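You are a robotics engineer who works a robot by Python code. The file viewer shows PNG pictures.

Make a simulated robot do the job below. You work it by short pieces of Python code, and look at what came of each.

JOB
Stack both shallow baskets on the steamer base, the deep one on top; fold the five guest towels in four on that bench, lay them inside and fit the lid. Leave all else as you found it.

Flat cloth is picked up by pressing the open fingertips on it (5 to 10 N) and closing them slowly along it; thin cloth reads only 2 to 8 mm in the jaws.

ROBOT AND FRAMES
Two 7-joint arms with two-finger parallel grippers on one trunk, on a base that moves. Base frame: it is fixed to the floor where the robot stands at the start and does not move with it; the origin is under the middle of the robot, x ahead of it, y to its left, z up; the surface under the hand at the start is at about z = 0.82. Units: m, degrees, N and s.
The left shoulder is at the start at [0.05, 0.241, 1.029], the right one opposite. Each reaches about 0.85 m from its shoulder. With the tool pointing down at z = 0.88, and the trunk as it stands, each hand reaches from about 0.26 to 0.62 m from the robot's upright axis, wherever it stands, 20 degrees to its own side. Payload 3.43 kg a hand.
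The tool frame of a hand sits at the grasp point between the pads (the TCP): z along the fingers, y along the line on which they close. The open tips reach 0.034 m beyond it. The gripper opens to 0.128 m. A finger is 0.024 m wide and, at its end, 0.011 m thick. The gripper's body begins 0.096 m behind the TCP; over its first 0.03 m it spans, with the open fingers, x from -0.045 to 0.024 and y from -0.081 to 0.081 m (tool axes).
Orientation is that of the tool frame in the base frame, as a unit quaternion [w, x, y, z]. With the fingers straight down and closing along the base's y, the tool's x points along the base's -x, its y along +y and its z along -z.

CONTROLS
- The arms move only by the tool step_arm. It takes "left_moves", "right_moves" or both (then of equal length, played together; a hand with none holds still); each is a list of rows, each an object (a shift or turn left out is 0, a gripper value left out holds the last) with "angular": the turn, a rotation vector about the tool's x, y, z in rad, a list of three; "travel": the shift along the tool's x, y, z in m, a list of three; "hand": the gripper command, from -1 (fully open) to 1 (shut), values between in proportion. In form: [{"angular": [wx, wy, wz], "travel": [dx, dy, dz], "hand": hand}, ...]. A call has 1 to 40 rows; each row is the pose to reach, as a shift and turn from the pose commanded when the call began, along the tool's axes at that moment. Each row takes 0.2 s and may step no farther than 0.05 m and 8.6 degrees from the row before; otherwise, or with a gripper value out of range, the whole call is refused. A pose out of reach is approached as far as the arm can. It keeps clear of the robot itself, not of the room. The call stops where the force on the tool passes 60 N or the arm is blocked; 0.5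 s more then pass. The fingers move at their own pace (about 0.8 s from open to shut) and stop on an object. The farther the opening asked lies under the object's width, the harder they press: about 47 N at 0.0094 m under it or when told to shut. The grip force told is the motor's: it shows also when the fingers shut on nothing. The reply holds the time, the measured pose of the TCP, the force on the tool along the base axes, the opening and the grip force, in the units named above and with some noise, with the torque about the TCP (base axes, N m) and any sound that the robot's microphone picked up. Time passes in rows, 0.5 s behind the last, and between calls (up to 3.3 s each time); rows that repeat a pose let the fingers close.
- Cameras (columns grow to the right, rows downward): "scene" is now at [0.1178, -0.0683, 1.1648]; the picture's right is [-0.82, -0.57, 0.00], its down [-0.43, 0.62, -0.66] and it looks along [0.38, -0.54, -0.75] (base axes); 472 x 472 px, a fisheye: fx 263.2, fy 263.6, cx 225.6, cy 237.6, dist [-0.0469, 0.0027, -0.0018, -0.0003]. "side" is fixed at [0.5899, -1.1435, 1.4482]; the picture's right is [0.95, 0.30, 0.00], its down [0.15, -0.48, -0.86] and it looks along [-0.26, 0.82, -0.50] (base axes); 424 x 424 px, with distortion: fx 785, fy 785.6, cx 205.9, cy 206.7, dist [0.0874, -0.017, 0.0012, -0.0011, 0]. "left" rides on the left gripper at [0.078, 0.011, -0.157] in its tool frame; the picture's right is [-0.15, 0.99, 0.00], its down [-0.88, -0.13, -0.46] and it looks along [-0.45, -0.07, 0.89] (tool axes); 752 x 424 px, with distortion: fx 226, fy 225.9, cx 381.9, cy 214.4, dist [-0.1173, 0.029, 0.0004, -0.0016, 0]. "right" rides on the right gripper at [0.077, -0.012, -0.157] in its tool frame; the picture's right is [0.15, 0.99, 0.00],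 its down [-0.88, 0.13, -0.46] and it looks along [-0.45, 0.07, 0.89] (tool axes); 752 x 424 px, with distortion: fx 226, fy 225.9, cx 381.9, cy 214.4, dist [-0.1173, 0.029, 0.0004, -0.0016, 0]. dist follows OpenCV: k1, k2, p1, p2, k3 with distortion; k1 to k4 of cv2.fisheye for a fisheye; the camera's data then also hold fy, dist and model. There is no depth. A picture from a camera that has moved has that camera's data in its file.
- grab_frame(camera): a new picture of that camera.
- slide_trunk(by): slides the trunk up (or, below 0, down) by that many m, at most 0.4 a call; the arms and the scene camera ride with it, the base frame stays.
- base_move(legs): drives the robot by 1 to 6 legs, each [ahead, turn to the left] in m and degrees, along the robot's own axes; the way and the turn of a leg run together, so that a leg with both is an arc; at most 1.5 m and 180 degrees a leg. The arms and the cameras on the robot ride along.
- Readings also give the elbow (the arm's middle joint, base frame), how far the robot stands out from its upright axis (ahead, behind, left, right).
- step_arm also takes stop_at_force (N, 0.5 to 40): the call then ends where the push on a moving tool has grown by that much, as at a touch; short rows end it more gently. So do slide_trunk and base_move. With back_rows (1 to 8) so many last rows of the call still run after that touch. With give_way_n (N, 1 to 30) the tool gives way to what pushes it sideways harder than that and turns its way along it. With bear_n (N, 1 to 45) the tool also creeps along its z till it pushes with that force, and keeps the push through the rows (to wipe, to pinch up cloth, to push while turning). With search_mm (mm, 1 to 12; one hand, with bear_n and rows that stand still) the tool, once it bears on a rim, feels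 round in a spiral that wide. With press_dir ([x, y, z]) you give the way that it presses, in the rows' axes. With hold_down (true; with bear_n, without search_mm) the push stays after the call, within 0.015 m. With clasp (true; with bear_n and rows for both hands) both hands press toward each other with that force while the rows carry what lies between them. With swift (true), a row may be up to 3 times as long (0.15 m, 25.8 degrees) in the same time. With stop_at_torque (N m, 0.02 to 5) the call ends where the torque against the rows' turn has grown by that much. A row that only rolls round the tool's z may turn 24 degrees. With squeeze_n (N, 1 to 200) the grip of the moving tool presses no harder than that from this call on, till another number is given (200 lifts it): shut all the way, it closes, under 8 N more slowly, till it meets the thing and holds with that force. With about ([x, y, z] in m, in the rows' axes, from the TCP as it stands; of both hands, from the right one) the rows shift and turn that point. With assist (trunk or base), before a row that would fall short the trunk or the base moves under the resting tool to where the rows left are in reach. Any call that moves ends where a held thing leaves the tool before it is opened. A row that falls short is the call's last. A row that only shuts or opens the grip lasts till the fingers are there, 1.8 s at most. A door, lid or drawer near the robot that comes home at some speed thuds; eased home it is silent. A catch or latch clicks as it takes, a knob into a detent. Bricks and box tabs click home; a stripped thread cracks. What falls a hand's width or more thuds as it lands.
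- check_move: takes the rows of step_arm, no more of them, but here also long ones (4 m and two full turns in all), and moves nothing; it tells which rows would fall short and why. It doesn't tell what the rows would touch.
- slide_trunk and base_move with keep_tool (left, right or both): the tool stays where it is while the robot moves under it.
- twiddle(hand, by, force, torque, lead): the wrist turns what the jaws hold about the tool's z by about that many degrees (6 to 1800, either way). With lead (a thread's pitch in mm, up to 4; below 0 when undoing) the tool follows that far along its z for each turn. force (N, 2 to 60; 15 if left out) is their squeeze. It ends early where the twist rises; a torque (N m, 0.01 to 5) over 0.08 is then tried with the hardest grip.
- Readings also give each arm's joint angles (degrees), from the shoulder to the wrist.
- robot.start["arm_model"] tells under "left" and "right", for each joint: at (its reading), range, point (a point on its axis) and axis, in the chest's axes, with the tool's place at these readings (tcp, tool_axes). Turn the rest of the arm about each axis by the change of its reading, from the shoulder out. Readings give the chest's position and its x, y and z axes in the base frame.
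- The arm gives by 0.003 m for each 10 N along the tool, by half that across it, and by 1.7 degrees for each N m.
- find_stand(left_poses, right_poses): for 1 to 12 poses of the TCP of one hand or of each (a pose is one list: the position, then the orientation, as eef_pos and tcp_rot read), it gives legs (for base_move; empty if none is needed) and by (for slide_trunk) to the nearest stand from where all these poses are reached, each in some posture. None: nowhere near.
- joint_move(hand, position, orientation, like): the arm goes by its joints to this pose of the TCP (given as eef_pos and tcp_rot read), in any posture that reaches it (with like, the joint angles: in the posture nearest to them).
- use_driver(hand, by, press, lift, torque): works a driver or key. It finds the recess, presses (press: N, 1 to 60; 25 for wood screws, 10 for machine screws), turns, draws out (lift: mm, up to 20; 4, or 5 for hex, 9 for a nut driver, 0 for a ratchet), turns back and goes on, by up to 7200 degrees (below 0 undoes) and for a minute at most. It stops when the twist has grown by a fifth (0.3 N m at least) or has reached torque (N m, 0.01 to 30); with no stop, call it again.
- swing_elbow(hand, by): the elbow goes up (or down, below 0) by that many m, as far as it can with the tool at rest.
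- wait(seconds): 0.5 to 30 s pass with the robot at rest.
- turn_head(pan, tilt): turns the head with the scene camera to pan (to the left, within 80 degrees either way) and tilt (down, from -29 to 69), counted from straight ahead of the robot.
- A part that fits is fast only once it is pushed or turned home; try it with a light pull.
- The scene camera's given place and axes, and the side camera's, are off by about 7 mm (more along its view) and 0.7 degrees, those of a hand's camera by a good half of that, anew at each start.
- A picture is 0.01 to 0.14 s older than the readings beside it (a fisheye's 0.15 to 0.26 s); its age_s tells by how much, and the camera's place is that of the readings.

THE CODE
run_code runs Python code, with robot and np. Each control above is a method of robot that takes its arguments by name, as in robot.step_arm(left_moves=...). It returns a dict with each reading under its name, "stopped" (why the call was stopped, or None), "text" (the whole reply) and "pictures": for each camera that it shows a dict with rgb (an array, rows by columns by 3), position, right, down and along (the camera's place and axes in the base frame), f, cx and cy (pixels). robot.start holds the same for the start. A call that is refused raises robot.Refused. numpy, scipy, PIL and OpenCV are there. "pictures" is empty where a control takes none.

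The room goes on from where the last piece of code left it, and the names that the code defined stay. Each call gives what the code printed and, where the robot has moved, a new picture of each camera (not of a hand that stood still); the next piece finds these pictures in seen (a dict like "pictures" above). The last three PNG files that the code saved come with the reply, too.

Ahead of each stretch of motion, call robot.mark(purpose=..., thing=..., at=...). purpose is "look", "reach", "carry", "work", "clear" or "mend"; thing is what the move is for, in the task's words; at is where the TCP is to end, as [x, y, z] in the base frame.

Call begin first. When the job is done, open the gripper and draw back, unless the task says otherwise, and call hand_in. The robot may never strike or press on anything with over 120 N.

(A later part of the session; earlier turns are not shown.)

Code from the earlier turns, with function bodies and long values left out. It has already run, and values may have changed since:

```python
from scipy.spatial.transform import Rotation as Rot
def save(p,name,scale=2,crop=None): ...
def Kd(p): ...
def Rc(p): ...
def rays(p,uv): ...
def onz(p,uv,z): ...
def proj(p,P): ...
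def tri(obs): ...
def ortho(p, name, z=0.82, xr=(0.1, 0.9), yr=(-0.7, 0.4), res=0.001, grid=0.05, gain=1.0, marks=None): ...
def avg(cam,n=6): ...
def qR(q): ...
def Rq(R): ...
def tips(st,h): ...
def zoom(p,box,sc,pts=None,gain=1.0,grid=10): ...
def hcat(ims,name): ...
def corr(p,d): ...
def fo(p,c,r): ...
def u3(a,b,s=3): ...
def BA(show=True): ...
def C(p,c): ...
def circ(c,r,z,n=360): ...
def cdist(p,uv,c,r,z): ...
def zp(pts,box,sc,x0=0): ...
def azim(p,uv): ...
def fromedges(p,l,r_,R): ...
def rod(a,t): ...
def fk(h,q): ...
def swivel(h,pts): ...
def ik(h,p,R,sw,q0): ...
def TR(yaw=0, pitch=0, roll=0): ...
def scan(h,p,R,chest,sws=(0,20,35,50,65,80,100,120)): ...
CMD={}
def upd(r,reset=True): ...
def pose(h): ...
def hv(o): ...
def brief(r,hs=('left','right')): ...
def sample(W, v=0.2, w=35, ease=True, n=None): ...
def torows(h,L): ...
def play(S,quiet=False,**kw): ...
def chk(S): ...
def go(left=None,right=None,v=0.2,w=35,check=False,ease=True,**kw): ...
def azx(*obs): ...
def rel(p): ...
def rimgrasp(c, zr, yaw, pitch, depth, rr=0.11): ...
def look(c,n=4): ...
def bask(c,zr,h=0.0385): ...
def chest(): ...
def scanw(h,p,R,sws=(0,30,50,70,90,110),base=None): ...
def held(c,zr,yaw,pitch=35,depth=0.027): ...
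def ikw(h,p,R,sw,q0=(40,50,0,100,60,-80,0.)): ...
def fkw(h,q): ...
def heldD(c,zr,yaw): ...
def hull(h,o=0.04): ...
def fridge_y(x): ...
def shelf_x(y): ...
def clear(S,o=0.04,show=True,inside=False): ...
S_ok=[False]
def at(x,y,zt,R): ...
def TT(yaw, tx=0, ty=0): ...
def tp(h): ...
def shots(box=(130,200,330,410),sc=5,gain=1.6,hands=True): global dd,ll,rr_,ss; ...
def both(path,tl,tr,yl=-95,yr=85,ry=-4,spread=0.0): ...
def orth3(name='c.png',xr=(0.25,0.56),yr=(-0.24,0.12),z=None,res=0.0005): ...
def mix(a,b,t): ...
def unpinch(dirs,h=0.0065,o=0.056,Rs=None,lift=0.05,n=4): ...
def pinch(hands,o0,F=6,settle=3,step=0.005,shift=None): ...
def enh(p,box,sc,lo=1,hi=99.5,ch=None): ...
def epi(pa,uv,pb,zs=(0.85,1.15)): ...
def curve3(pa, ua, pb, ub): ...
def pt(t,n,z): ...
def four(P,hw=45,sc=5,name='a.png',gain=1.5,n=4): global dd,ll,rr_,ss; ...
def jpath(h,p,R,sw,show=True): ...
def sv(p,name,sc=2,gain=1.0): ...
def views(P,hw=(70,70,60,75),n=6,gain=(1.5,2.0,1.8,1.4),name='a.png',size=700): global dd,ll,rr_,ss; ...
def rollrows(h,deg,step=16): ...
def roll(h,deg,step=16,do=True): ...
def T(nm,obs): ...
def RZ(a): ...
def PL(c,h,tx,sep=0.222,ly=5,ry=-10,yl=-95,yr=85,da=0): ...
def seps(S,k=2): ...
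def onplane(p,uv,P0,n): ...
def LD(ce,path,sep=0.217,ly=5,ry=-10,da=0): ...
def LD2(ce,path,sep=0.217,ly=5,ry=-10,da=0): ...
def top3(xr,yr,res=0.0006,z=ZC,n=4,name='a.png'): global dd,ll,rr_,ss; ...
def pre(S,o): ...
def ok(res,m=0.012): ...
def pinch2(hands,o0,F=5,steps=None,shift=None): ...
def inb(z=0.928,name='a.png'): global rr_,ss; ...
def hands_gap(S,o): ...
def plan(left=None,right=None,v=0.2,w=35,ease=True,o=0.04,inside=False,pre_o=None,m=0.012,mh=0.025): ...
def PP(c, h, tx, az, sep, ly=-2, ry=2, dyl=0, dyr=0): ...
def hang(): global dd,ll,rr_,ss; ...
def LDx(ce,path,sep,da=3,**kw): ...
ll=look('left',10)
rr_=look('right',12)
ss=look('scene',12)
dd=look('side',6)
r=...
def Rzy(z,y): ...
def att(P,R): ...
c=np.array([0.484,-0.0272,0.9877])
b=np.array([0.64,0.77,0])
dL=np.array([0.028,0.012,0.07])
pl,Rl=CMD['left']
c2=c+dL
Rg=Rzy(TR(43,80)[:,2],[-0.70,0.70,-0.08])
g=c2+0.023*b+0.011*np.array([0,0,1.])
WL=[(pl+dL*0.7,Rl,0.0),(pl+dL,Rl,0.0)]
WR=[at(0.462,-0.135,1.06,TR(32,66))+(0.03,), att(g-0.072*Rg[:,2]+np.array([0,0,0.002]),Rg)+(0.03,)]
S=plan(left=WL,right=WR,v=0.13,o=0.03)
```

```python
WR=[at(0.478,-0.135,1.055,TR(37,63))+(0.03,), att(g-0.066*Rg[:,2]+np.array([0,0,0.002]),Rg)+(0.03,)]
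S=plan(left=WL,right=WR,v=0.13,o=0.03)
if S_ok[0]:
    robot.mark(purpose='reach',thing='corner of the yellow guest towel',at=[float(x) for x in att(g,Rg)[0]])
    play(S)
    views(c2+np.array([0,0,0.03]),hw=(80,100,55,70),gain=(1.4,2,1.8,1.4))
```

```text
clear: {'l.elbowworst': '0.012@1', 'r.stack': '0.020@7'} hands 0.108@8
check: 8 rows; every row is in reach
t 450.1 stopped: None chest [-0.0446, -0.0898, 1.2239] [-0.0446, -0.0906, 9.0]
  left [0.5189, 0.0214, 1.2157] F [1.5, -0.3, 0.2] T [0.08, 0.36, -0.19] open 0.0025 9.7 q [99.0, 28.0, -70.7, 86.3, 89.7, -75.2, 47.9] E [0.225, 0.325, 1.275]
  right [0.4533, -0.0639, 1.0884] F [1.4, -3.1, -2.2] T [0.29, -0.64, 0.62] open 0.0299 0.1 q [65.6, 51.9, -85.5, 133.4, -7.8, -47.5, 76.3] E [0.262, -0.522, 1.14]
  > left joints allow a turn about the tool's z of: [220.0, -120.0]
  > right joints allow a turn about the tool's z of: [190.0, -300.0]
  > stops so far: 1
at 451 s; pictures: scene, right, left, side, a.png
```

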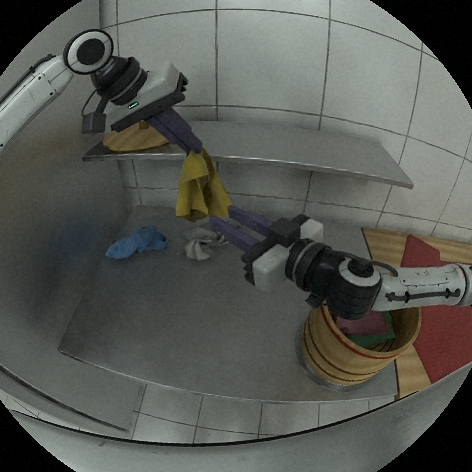

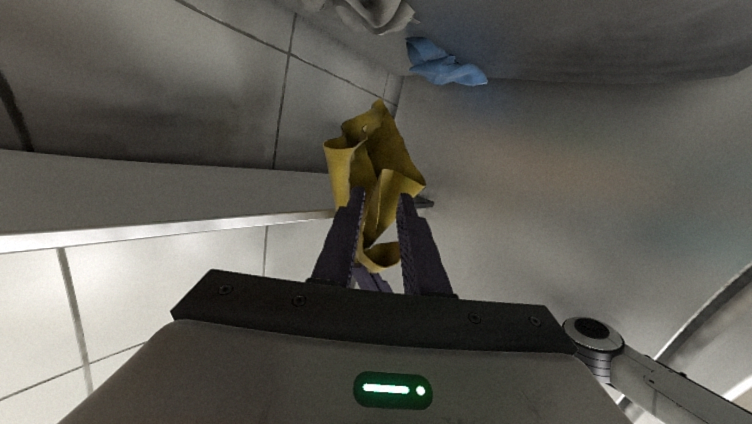

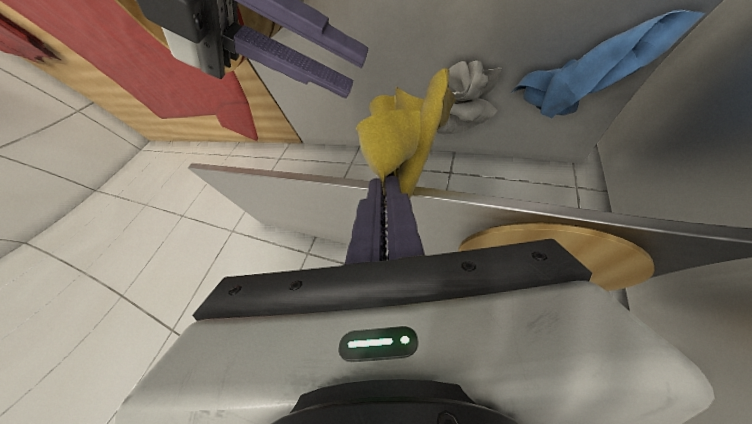

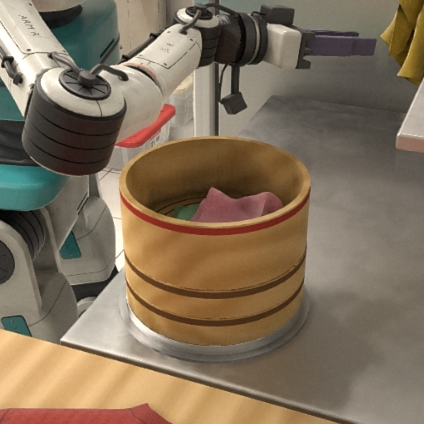

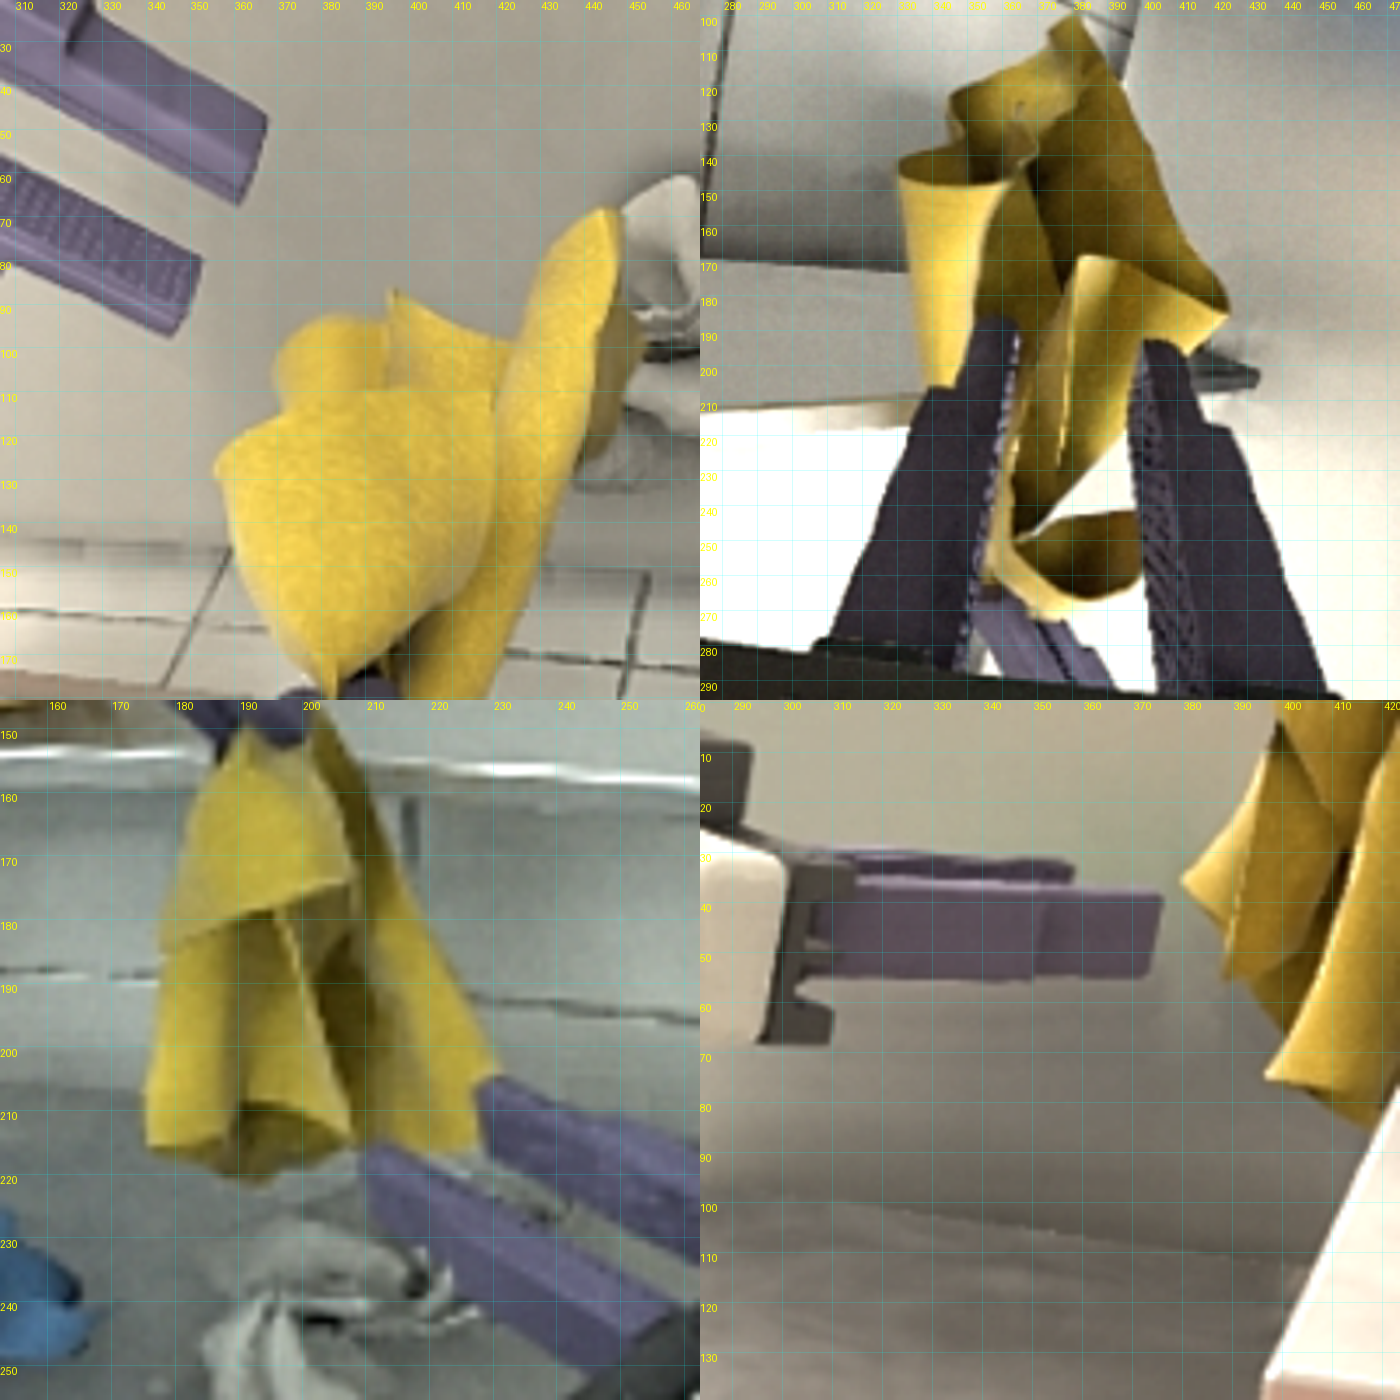

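```python
c3=T('c',[(ll,(394.7,87)),(rr_,(381,169)),(ss,(207,216)),(dd,(388.3,55))])
print(c2,c3)
c3=np.array(c3[:3]) if c3 is not None else c2
g=c3+0.023*b+0.011*np.array([0,0,1.])
WR=[att(g,Rg)+(0.03,)]
S=plan(right=WR,v=0.1,o=0.03)
if S_ok[0] and np.linalg.norm(c3-c2)<0.01:
    S['right']+= [(S['right'][-1][0],S['right'][-1][1],0.0)]*3
    play(S)
    views(c3+np.array([0,0,0.03]),hw=(80,100,55,70),gain=(1.4,2,1.8,1.4))
```

```text
c [ 0.5127 -0.0139  1.0565] [0.0024 0.0012 0.004  0.0014] | ll [396.4  85.8] rr [381.7 168.1] ss [208.2 214.4] dd [387.3  55.1]
[ 0.512  -0.0152  1.0577] [ 0.51269935 -0.01391492  1.05654939]
clear: {'r.stack': '0.018@1'} hands 0.097@4
check: 5 rows; every row is in reach
t 453.3 stopped: None chest [-0.0445, -0.0898, 1.2236] [-0.0446, -0.0906, 9.0]
  right [0.5021, -0.0177, 1.0735] F [-0.3, -3.9, -1.1] T [0.17, -0.66, 0.64] open 0.0018 47.0 q [67.6, 41.2, -86.6, 119.3, -7.6, -43.9, 77.1] E [0.295, -0.474, 1.131]
  > left_mean force: [1.54, -0.65, -0.36]
  > right_mean force: [-0.27, -3.87, -1.06]
  > right joints allow a turn about the tool's z of: [190.0, -310.0]
  > stops so far: 1
at 453 s; pictures: scene, right, side, a.png
```

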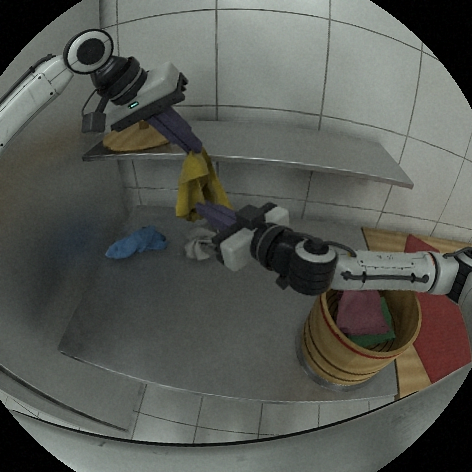

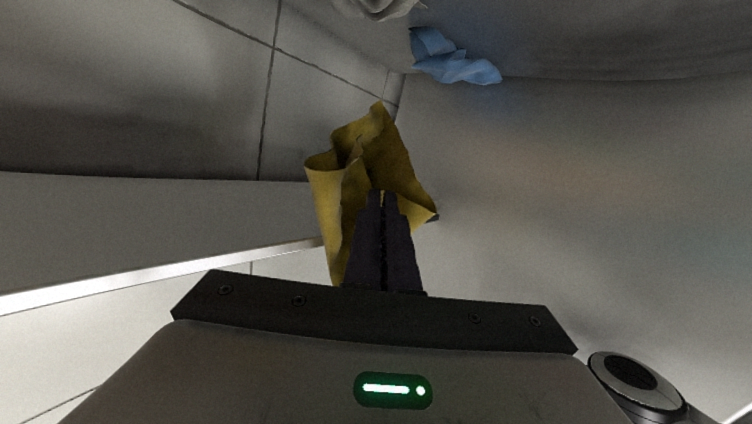

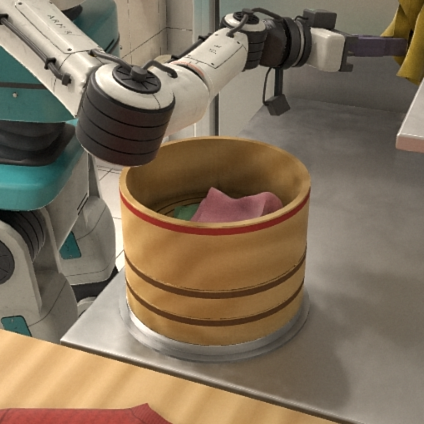

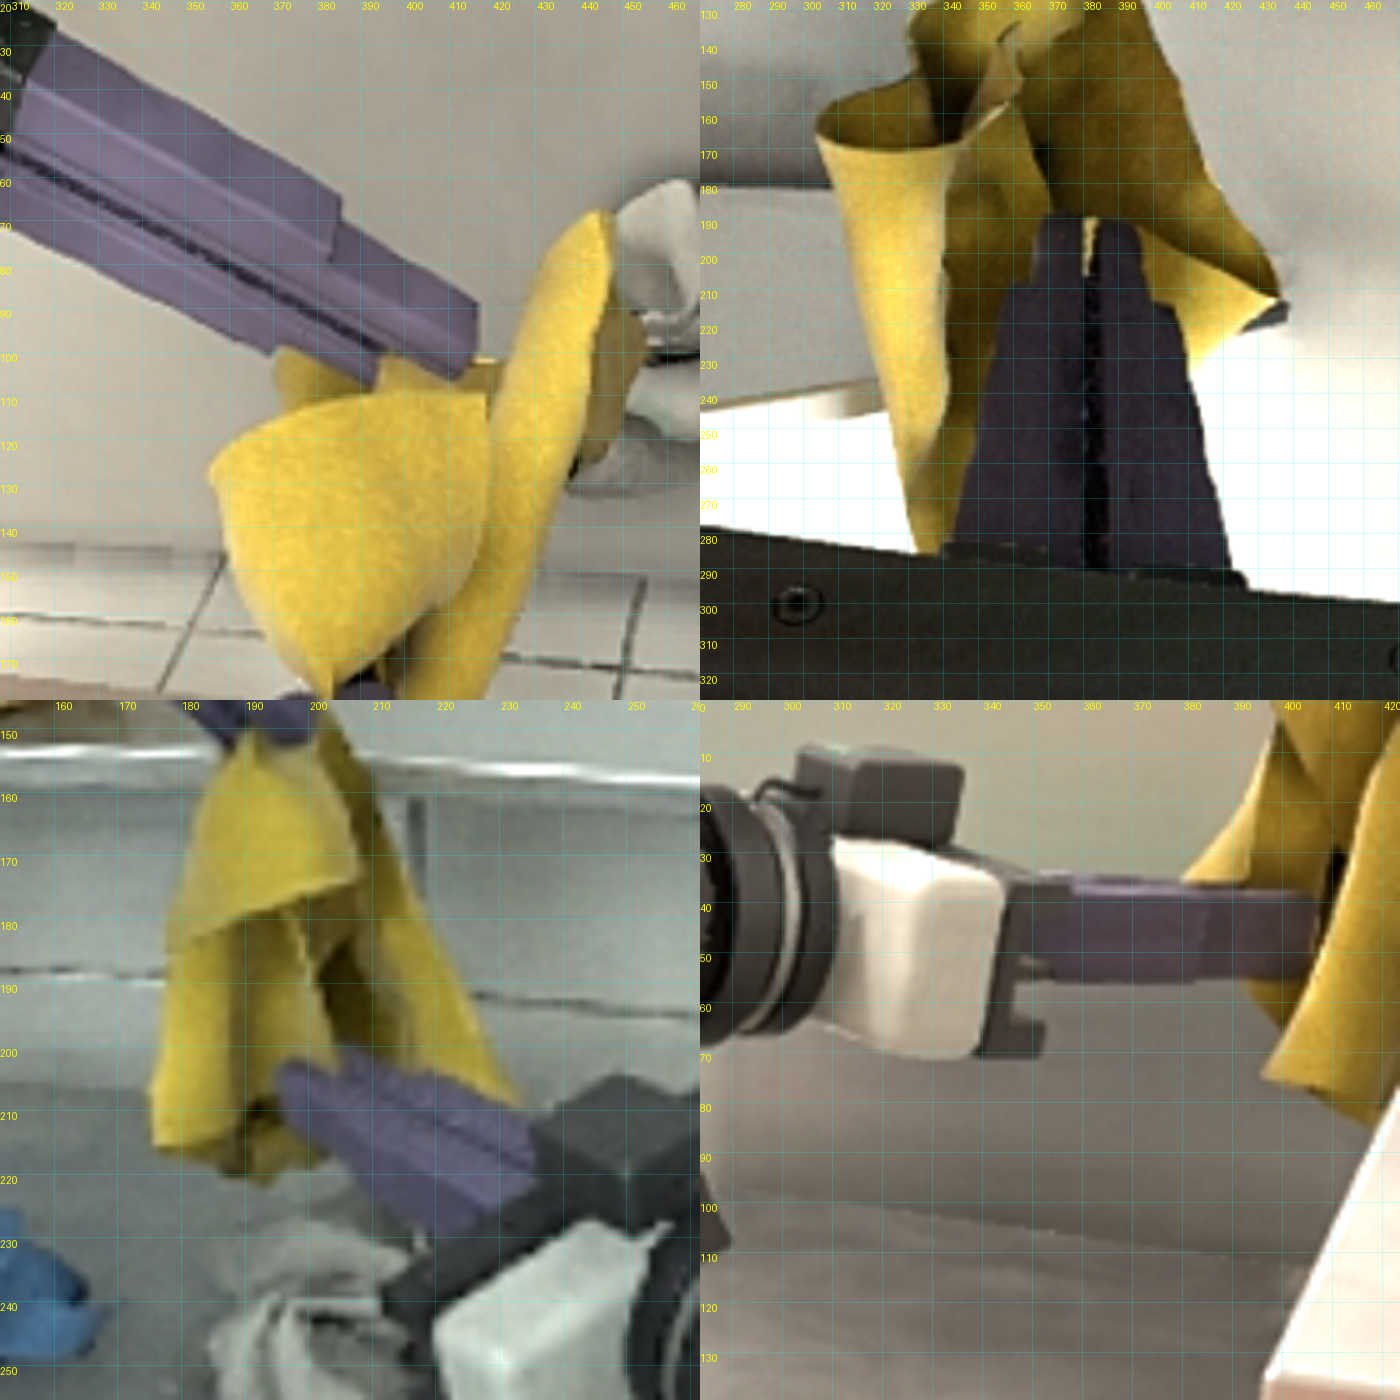

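```python
from scipy.spatial.transform import Slerp
def sl(Ra,Rb,t): return Slerp([0,1],Rot.from_matrix([Ra,Rb]))([t]).as_matrix()[0]
R0=CMD['right'][1]; R1=RZ(12)@TT(70,46)
pl,Rl=CMD['left']
WR=[at(0.503,-0.028,1.095,sl(R0,R1,0.2))+(0.0,), at(0.497,-0.068,1.14,sl(R0,R1,0.6))+(0.0,), at(0.515,-0.088,1.187,R1)+(0.0,)]
WL=[(pl+np.array([0,0.002,-0.008]),Rl,0.0),(pl+np.array([-0.002,0.004,-0.008]),Rl,0.0),(pl+np.array([-0.005,0.006,-0.002]),Rl,0.0)]
S=plan(left=WL,right=WR,v=0.13,w=40,o=0.005)
for (a,Ra,_),(b_,Rb,_) in zip(S['left'],S['right']):
    e=b_+0.010*Rb[:,2]-0.012*Rb[:,0]
    print(np.round(np.linalg.norm(a+0.034*Ra[:,2]-e),3),end=' ')
a,Ra=CMD['left'];b_,Rb=CMD['right'];print('now',np.linalg.norm(a+0.034*Ra[:,2]-(b_+0.010*Rb[:,2]-0.012*Rb[:,0])))
```

```text
clear: {'l.elbowworst': '0.023@10', 'r.stack': '0.039@1'} hands 0.055@10
check: 10 rows; every row is in reach
0.103 0.097 0.094 0.094 0.096 0.097 0.098 0.099 0.099 0.099 now 0.11011156360589029
at 453 s; pictures: scene, side
```

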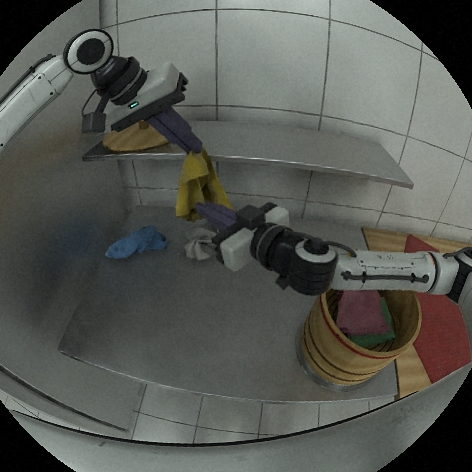

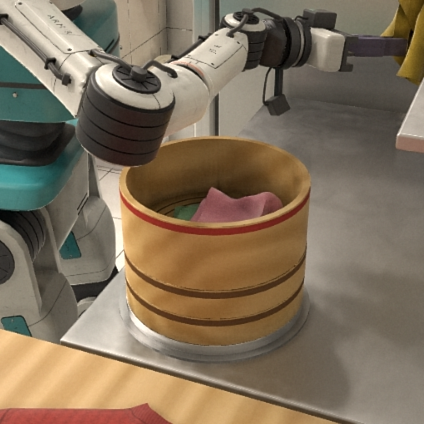

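```python
if S_ok[0]:
    robot.mark(purpose='work',thing='yellow guest towel',at=[float(x) for x in WR[-1][0]])
    play(S)
    views(np.array([0.52,-0.04,1.12]),hw=(120,120,75,90),gain=(1.4,1.6,1.8,1.4))
```

```text
t 455.8 stopped: None chest [-0.0446, -0.0899, 1.2242] [-0.0446, -0.0906, 9.0]
  left [0.5138, 0.0274, 1.2138] F [0.8, -1.8, 0.3] T [0.38, 0.19, -0.13] open 0.0025 10.0 q [98.5, 29.5, -70.3, 88.0, 89.7, -75.3, 48.1] E [0.221, 0.332, 1.272]
  right [0.4903, -0.0925, 1.211] F [0.0, -2.5, -2.5] T [0.5, -0.67, 0.4] open 0.0018 47.2 q [120.9, 31.1, -95.6, 112.1, 73.0, -80.3, 10.4] E [0.297, -0.427, 1.364]
  > left joints allow a turn about the tool's z of: [220.0, -120.0]
  > right joints allow a turn about the tool's z of: [180.0, -180.0]
  > stops so far: 1
at 456 s; pictures: scene, right, left, side, a.png
```

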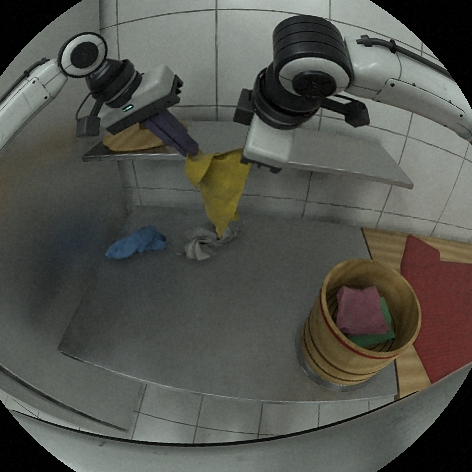

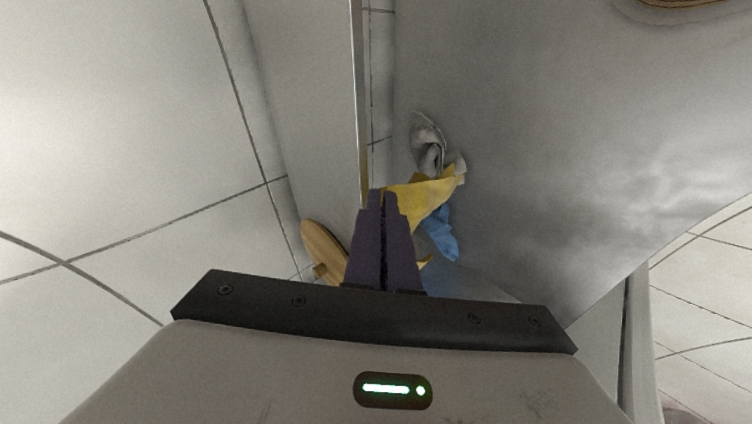

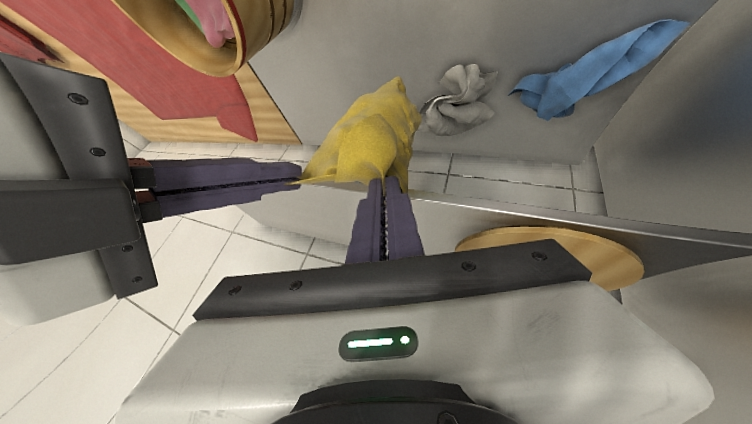

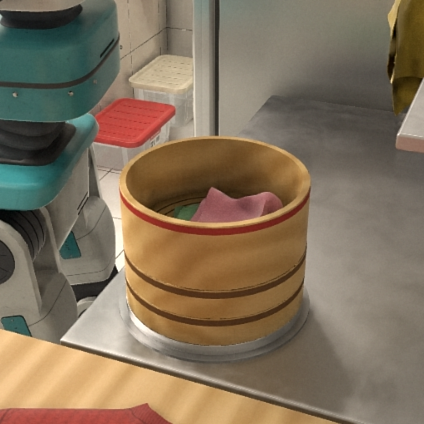

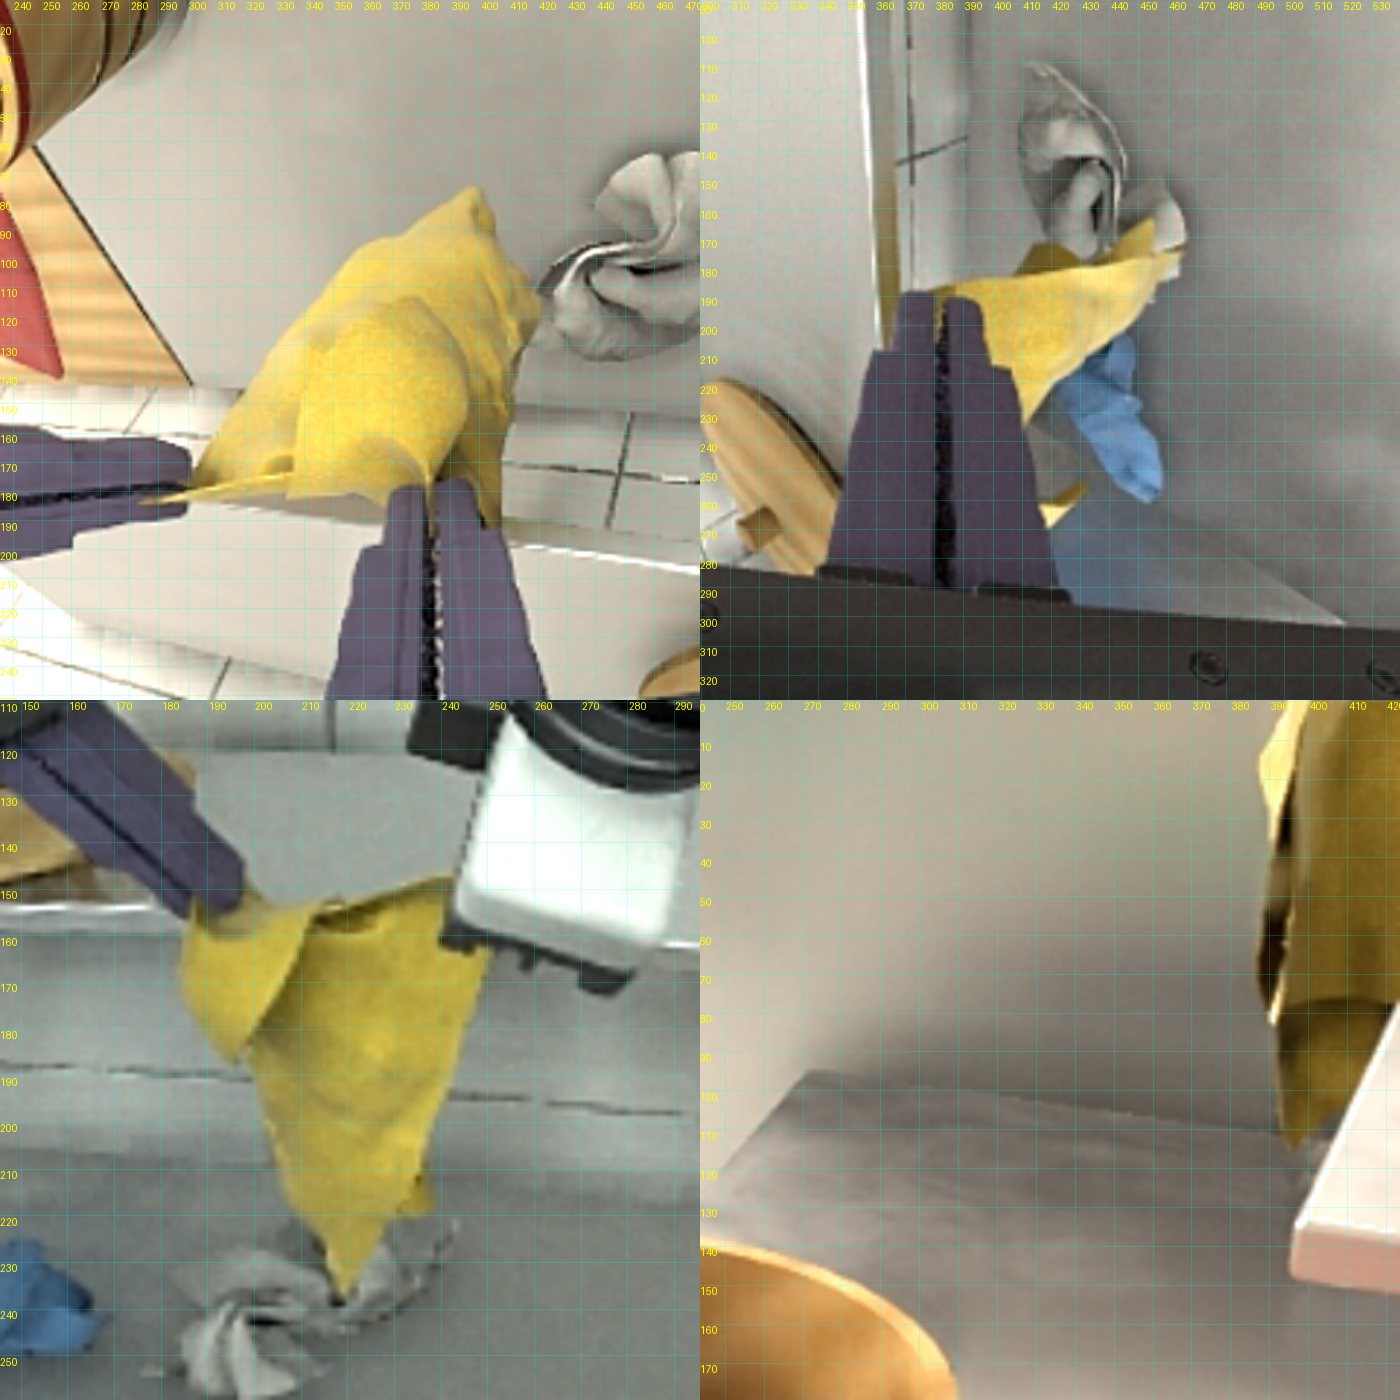

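```python
pl,Rl=CMD['left']
WL=[at(0.50,0.05,1.185,TT(-4,33,-18))+(0.04,), at(0.475,0.06,1.12,TT(-5,43,-8))+(0.035,), at(0.462,0.04,1.05,TT(-5,52))+(0.03,)]
WR=[at(0.52,-0.092,1.19,sl(R1,TT(85,45),0.3))+(0.0,), at(0.53,-0.097,1.19,sl(R1,TT(85,45),0.7))+(0.0,), at(0.535,-0.10,1.19,TT(85,45))+(0.0,)]
S=plan(left=WL,right=WR,v=0.15,o=0.04)
if S_ok[0]:
    pr,Rr=CMD['right']
    S['left']=[(pl,Rl,0.04)]*2+S['left']; S['right']=[(pr,Rr,0.0)]*2+S['right']
    robot.mark(purpose='reach',thing='second corner of the yellow guest towel',at=[float(x) for x in WL[-1][0]])
    play(S,squeeze_n=200)
    views(np.array([0.535,-0.09,1.0]),hw=(150,100,75,110),gain=(2,1.6,1.8,1.4))
```

```text
clear: {'l.elbowworst': '-0.012@5'} hands 0.051@4
check: 8 rows; every row is in reach
TOO NEAR {('left', 'elbowworst'): (np.float64(-0.011511241173981168), 5)}
NOT OK
at 456 s; pictures: scene, side
```

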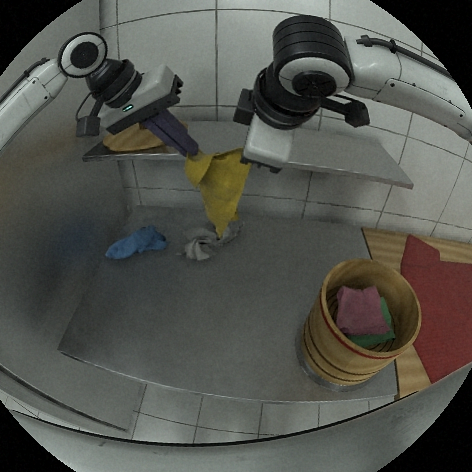

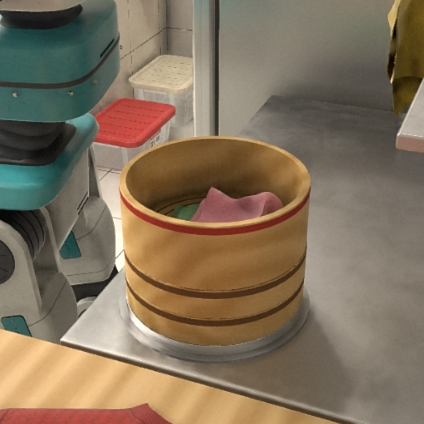

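```python
WL=[at(0.505,0.035,1.18,TT(-4,34,-17))+(0.04,), at(0.485,0.042,1.115,TT(-5,43,-6))+(0.035,), at(0.465,0.035,1.05,TT(-5,52))+(0.03,)]
S=plan(left=WL,right=WR,v=0.15,o=0.04)
if S_ok[0]:
    pr,Rr=CMD['right']
    S['left']=[(pl,Rl,0.04)]*2+S['left']; S['right']=[(pr,Rr,0.0)]*2+S['right']
    robot.mark(purpose='reach',thing='second corner of the yellow guest towel',at=[float(x) for x in WL[-1][0]])
    play(S,squeeze_n=200)
    views(np.array([0.535,-0.09,1.0]),hw=(150,100,75,110),gain=(2,1.6,1.8,1.4))
```

```text
clear: {'l.elbowworst': '0.007@4'} hands 0.029@4
check: 8 rows; every row is in reach
t 459.5 stopped: None chest [-0.0445, -0.0898, 1.2254] [-0.0446, -0.0906, 9.0]
  left [0.4398, 0.035, 1.0701] F [0.2, -0.7, 1.4] T [0.1, 0.28, -0.01] open 0.0294 0.1 q [92.9, 29.9, -94.8, 126.6, 38.0, -85.8, 87.0] E [0.224, 0.333, 1.238]
  right [0.5101, -0.0991, 1.2141] F [-0.1, -2.2, -1.3] T [0.24, -0.48, 0.42] open 0.0018 47.7 q [122.3, 25.3, -98.3, 104.6, 74.4, -85.6, 2.6] E [0.301, -0.398, 1.377]
  > left joints allow a turn about the tool's z of: [310.0, -160.0]
  > right joints allow a turn about the tool's z of: [180.0, -170.0]
  > stops so far: 1
at 461 s; pictures: scene, right, left, side, a.png
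```

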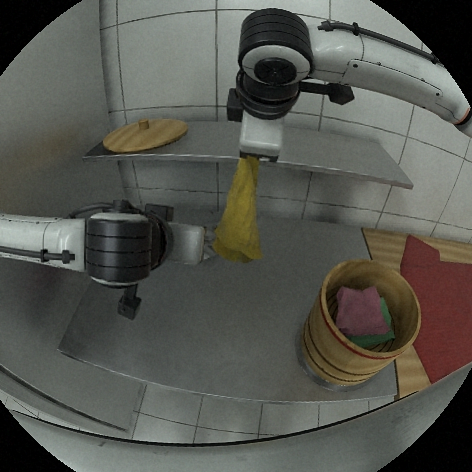

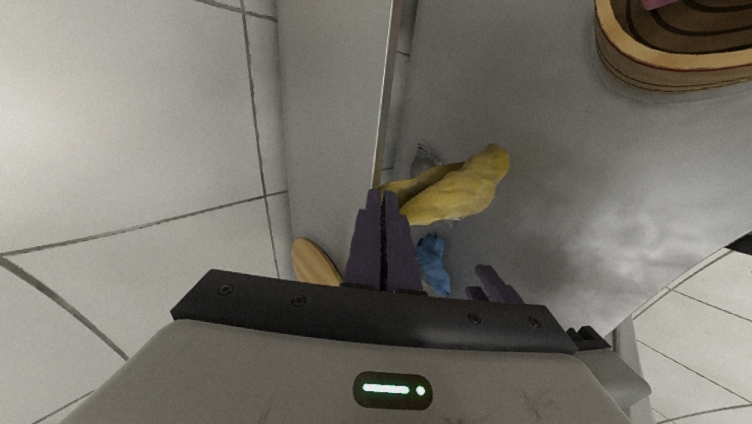

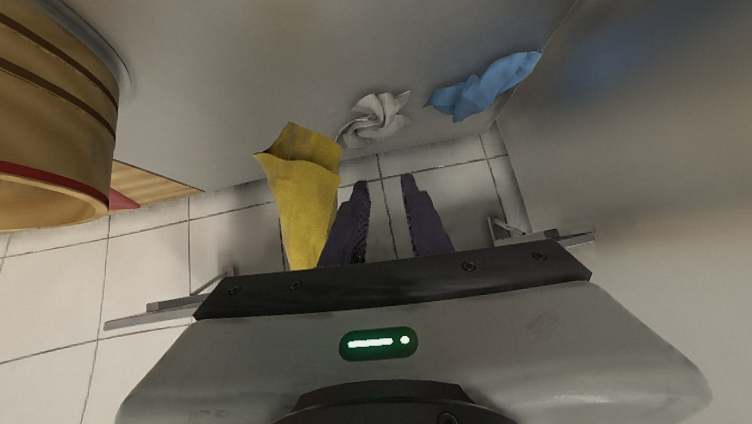

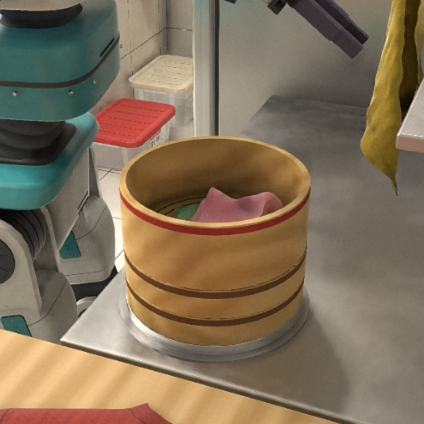

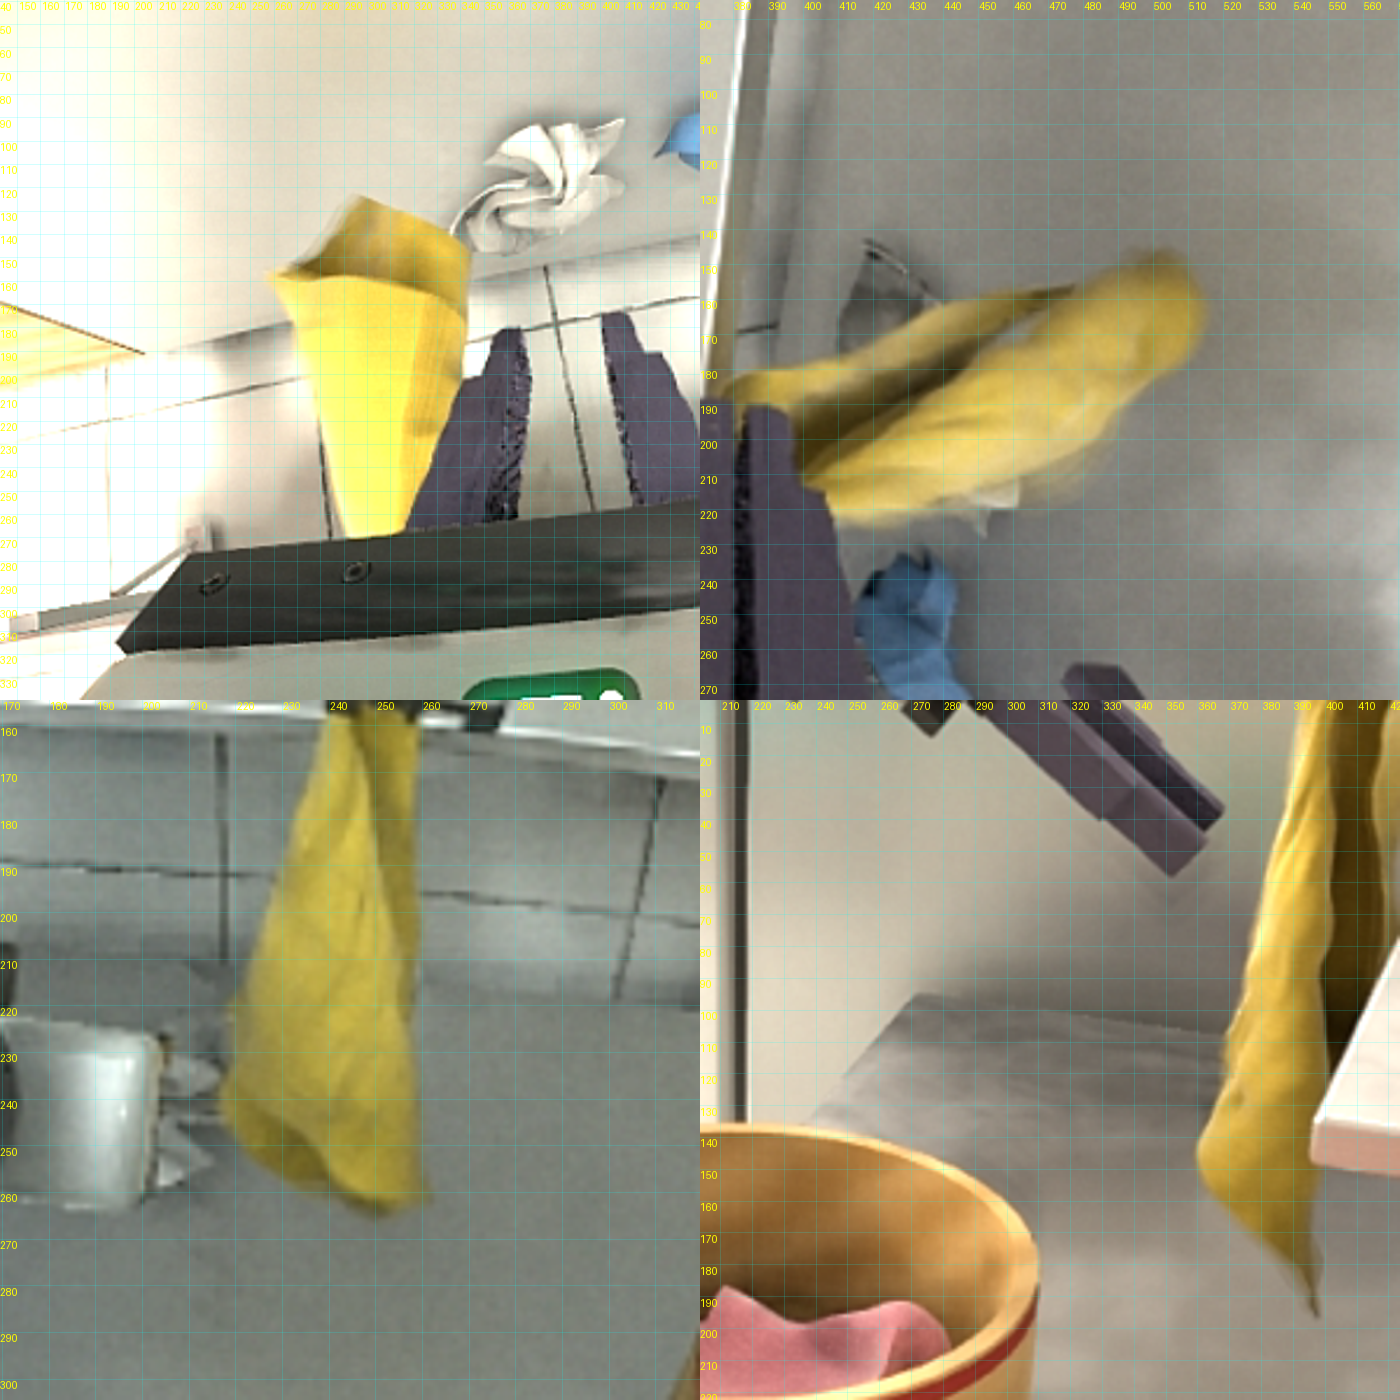

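```python
for i in range(2): ll=look('left',8)
ll=look('left',10); rr_=look('right',8); ss=look('scene',10); dd=look('side',6)
hcat([zoom(ll,(235,100,375,280),4.8,gain=1.9),zoom(rr_,(370,110,530,290),4.4,gain=1.7)],'a.png')
hcat([zoom(ss,(195,150,285,280),6.5,gain=2.0),zoom(dd,(330,0,424,220),3.9,gain=1.6)],'b.png')
```

```text
at 464 s; pictures: a.png, b.png
```

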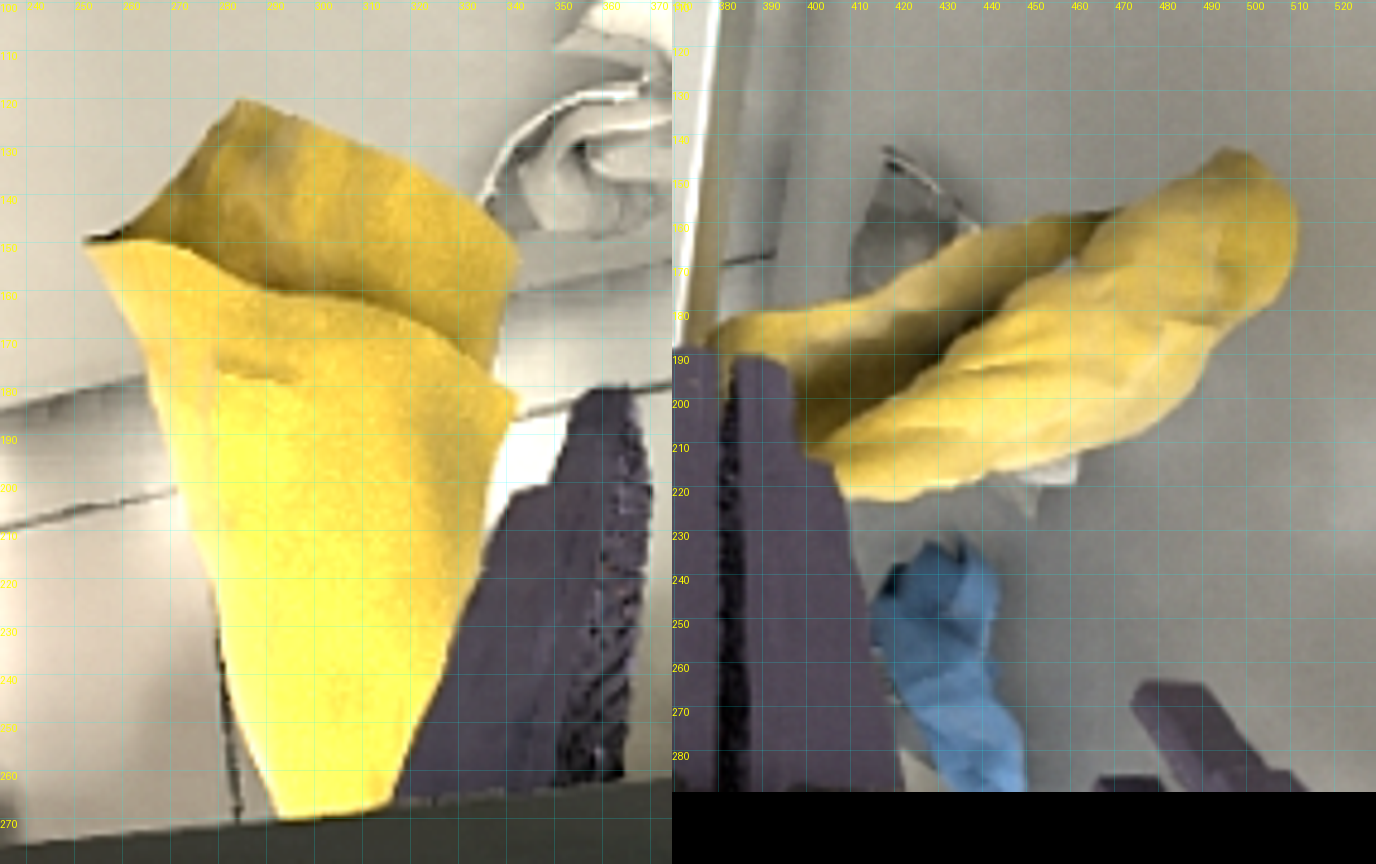

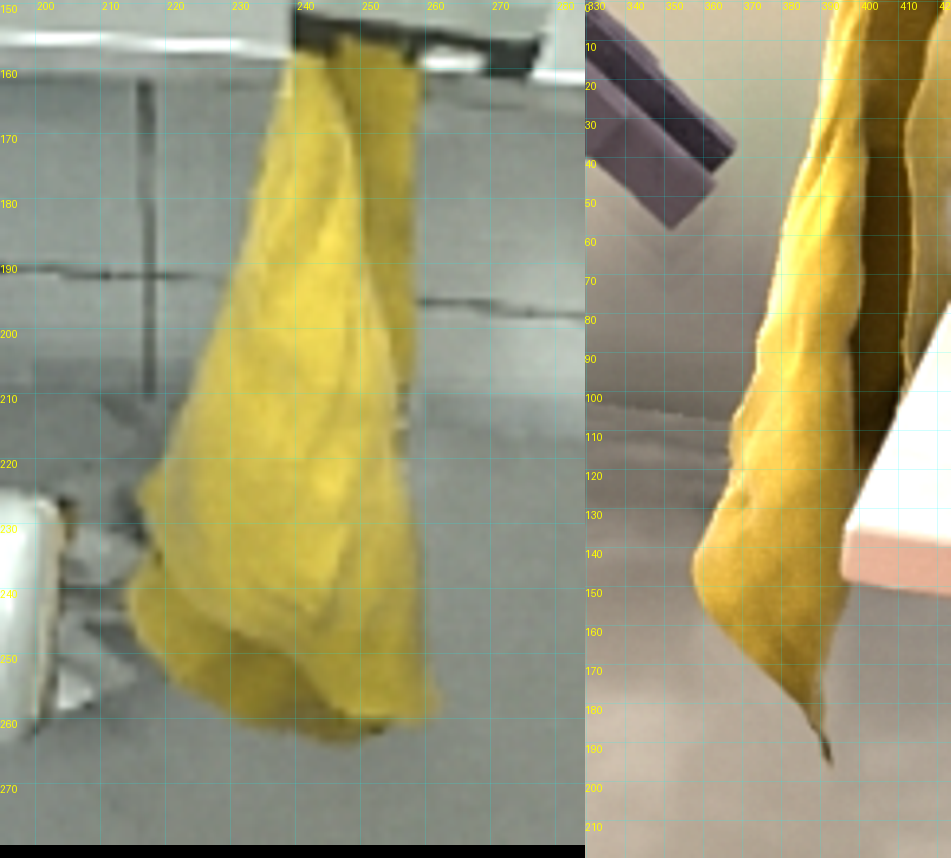

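```python
L=T('L',[(ll,(342.5,183)),(ss,(215.5,225))])
T('fold',[(ll,(252,149.5)),(ss,(262,259))])
T('low',[(ll,(284,120)),(dd,(392,195))])
T('far',[(ll,(342.5,153)),(ss,(214,241))])
print('bottom hem')
print(curve3(ll,[(342.5,183),(335,177),(325,168),(312,162.5),(295,160.5),(280,155),(268,150)],ss,[(215.5,225),(217,231),(220,238),(225,243),(232,247),(240,250),(245,255),(250,259),(262,259)]))
print('up hem')
print(curve3(ll,[(342.5,183),(338,195),(335,210),(330,230),(322,250),(316,265)],ss,[(215.5,225),(219,220),(224,208),(229,193),(233,178),(238,158)]))
print(ll['position'],ss['position'],tp('right'))
```

```text
L [ 0.5471 -0.0243  1.0022] [0.0003 0.0003] | ll [342.7 183.1] rr [454.5 212.4] ss [215.6 225.1] dd [406.2  95.2]
fold [ 0.5116 -0.1323  0.938 ] [0.0004 0.0004] | ll [251.8 149.3] rr [507.3 148. ] ss [262.  258.9] dd [367.7 163.5]
low [ 0.5491 -0.1026  0.8767] [0.0001 0.0001] | ll [284. 120.] rr [493.4 157.3] ss [247.5 264. ] dd [392.1 194.9]
far [ 0.5433 -0.0188  0.9594] [0.002 0.002] | ll [341.3 152.1] rr [467.5 209.3] ss [213.5 240.3] dd [400.3 120.2]
bottom hem
[[ 0.5464 -0.0243  1.0023  0.    ]
 [ 0.5318 -0.0289  0.9978  0.    ]
 [ 0.5206 -0.0366  0.9878  0.    ]
 [ 0.5128 -0.0496  0.9801  0.    ]
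 [ 0.5053 -0.0679  0.9757  0.    ]
 [ 0.5041 -0.0867  0.9634  0.    ]
 [ 0.4976 -0.0987  0.956   0.    ]]
up hem
[[ 5.4710e-01 -2.4300e-02  1.0022e+00  3.0000e-04]
 [ 5.4010e-01 -3.0900e-02  1.0194e+00  0.0000e+00]
 [ 5.4080e-01 -3.8000e-02  1.0379e+00  0.0000e+00]
 [ 5.3090e-01 -4.4700e-02  1.0637e+00  0.0000e+00]
 [ 5.0700e-01 -4.8300e-02  1.0882e+00  0.0000e+00]
 [ 4.9150e-01 -5.0500e-02  1.1037e+00  0.0000e+00]]
[0.27098031 0.04999146 1.11201152] [ 0.09948528 -0.07435349  1.37525498] [ 0.53426631 -0.09898305  1.19018398]
at 464 s; pictures: none, as the robot has not moved
```

```python
Rr0=TT(85,45)
WR=[at(0.54,-0.104,1.19,RZ(27)@Rr0)+(0.0,), at(0.546,-0.108,1.19,RZ(54)@Rr0)+(0.0,), at(0.55,-0.112,1.19,RZ(80)@Rr0)+(0.0,)]
WL=[at(0.462,0.015,1.05,TR(-22,41))+(0.03,), at(0.462,-0.01,1.05,TR(-45,38))+(0.03,), at(0.464,-0.035,1.048,TR(-68,41))+(0.03,)]
S=plan(left=WL,right=WR,v=0.12,w=32,o=0.03)
```

```text
clear: {'l.elbowworst': '-0.009@7', 'r.shelf': '0.050@14'} hands 0.073@1
check: 14 rows; every row is in reach
TOO NEAR {('left', 'elbowworst'): (np.float64(-0.009478869881222873), 7)}
NOT OK
at 464 s; pictures: scene, side
```

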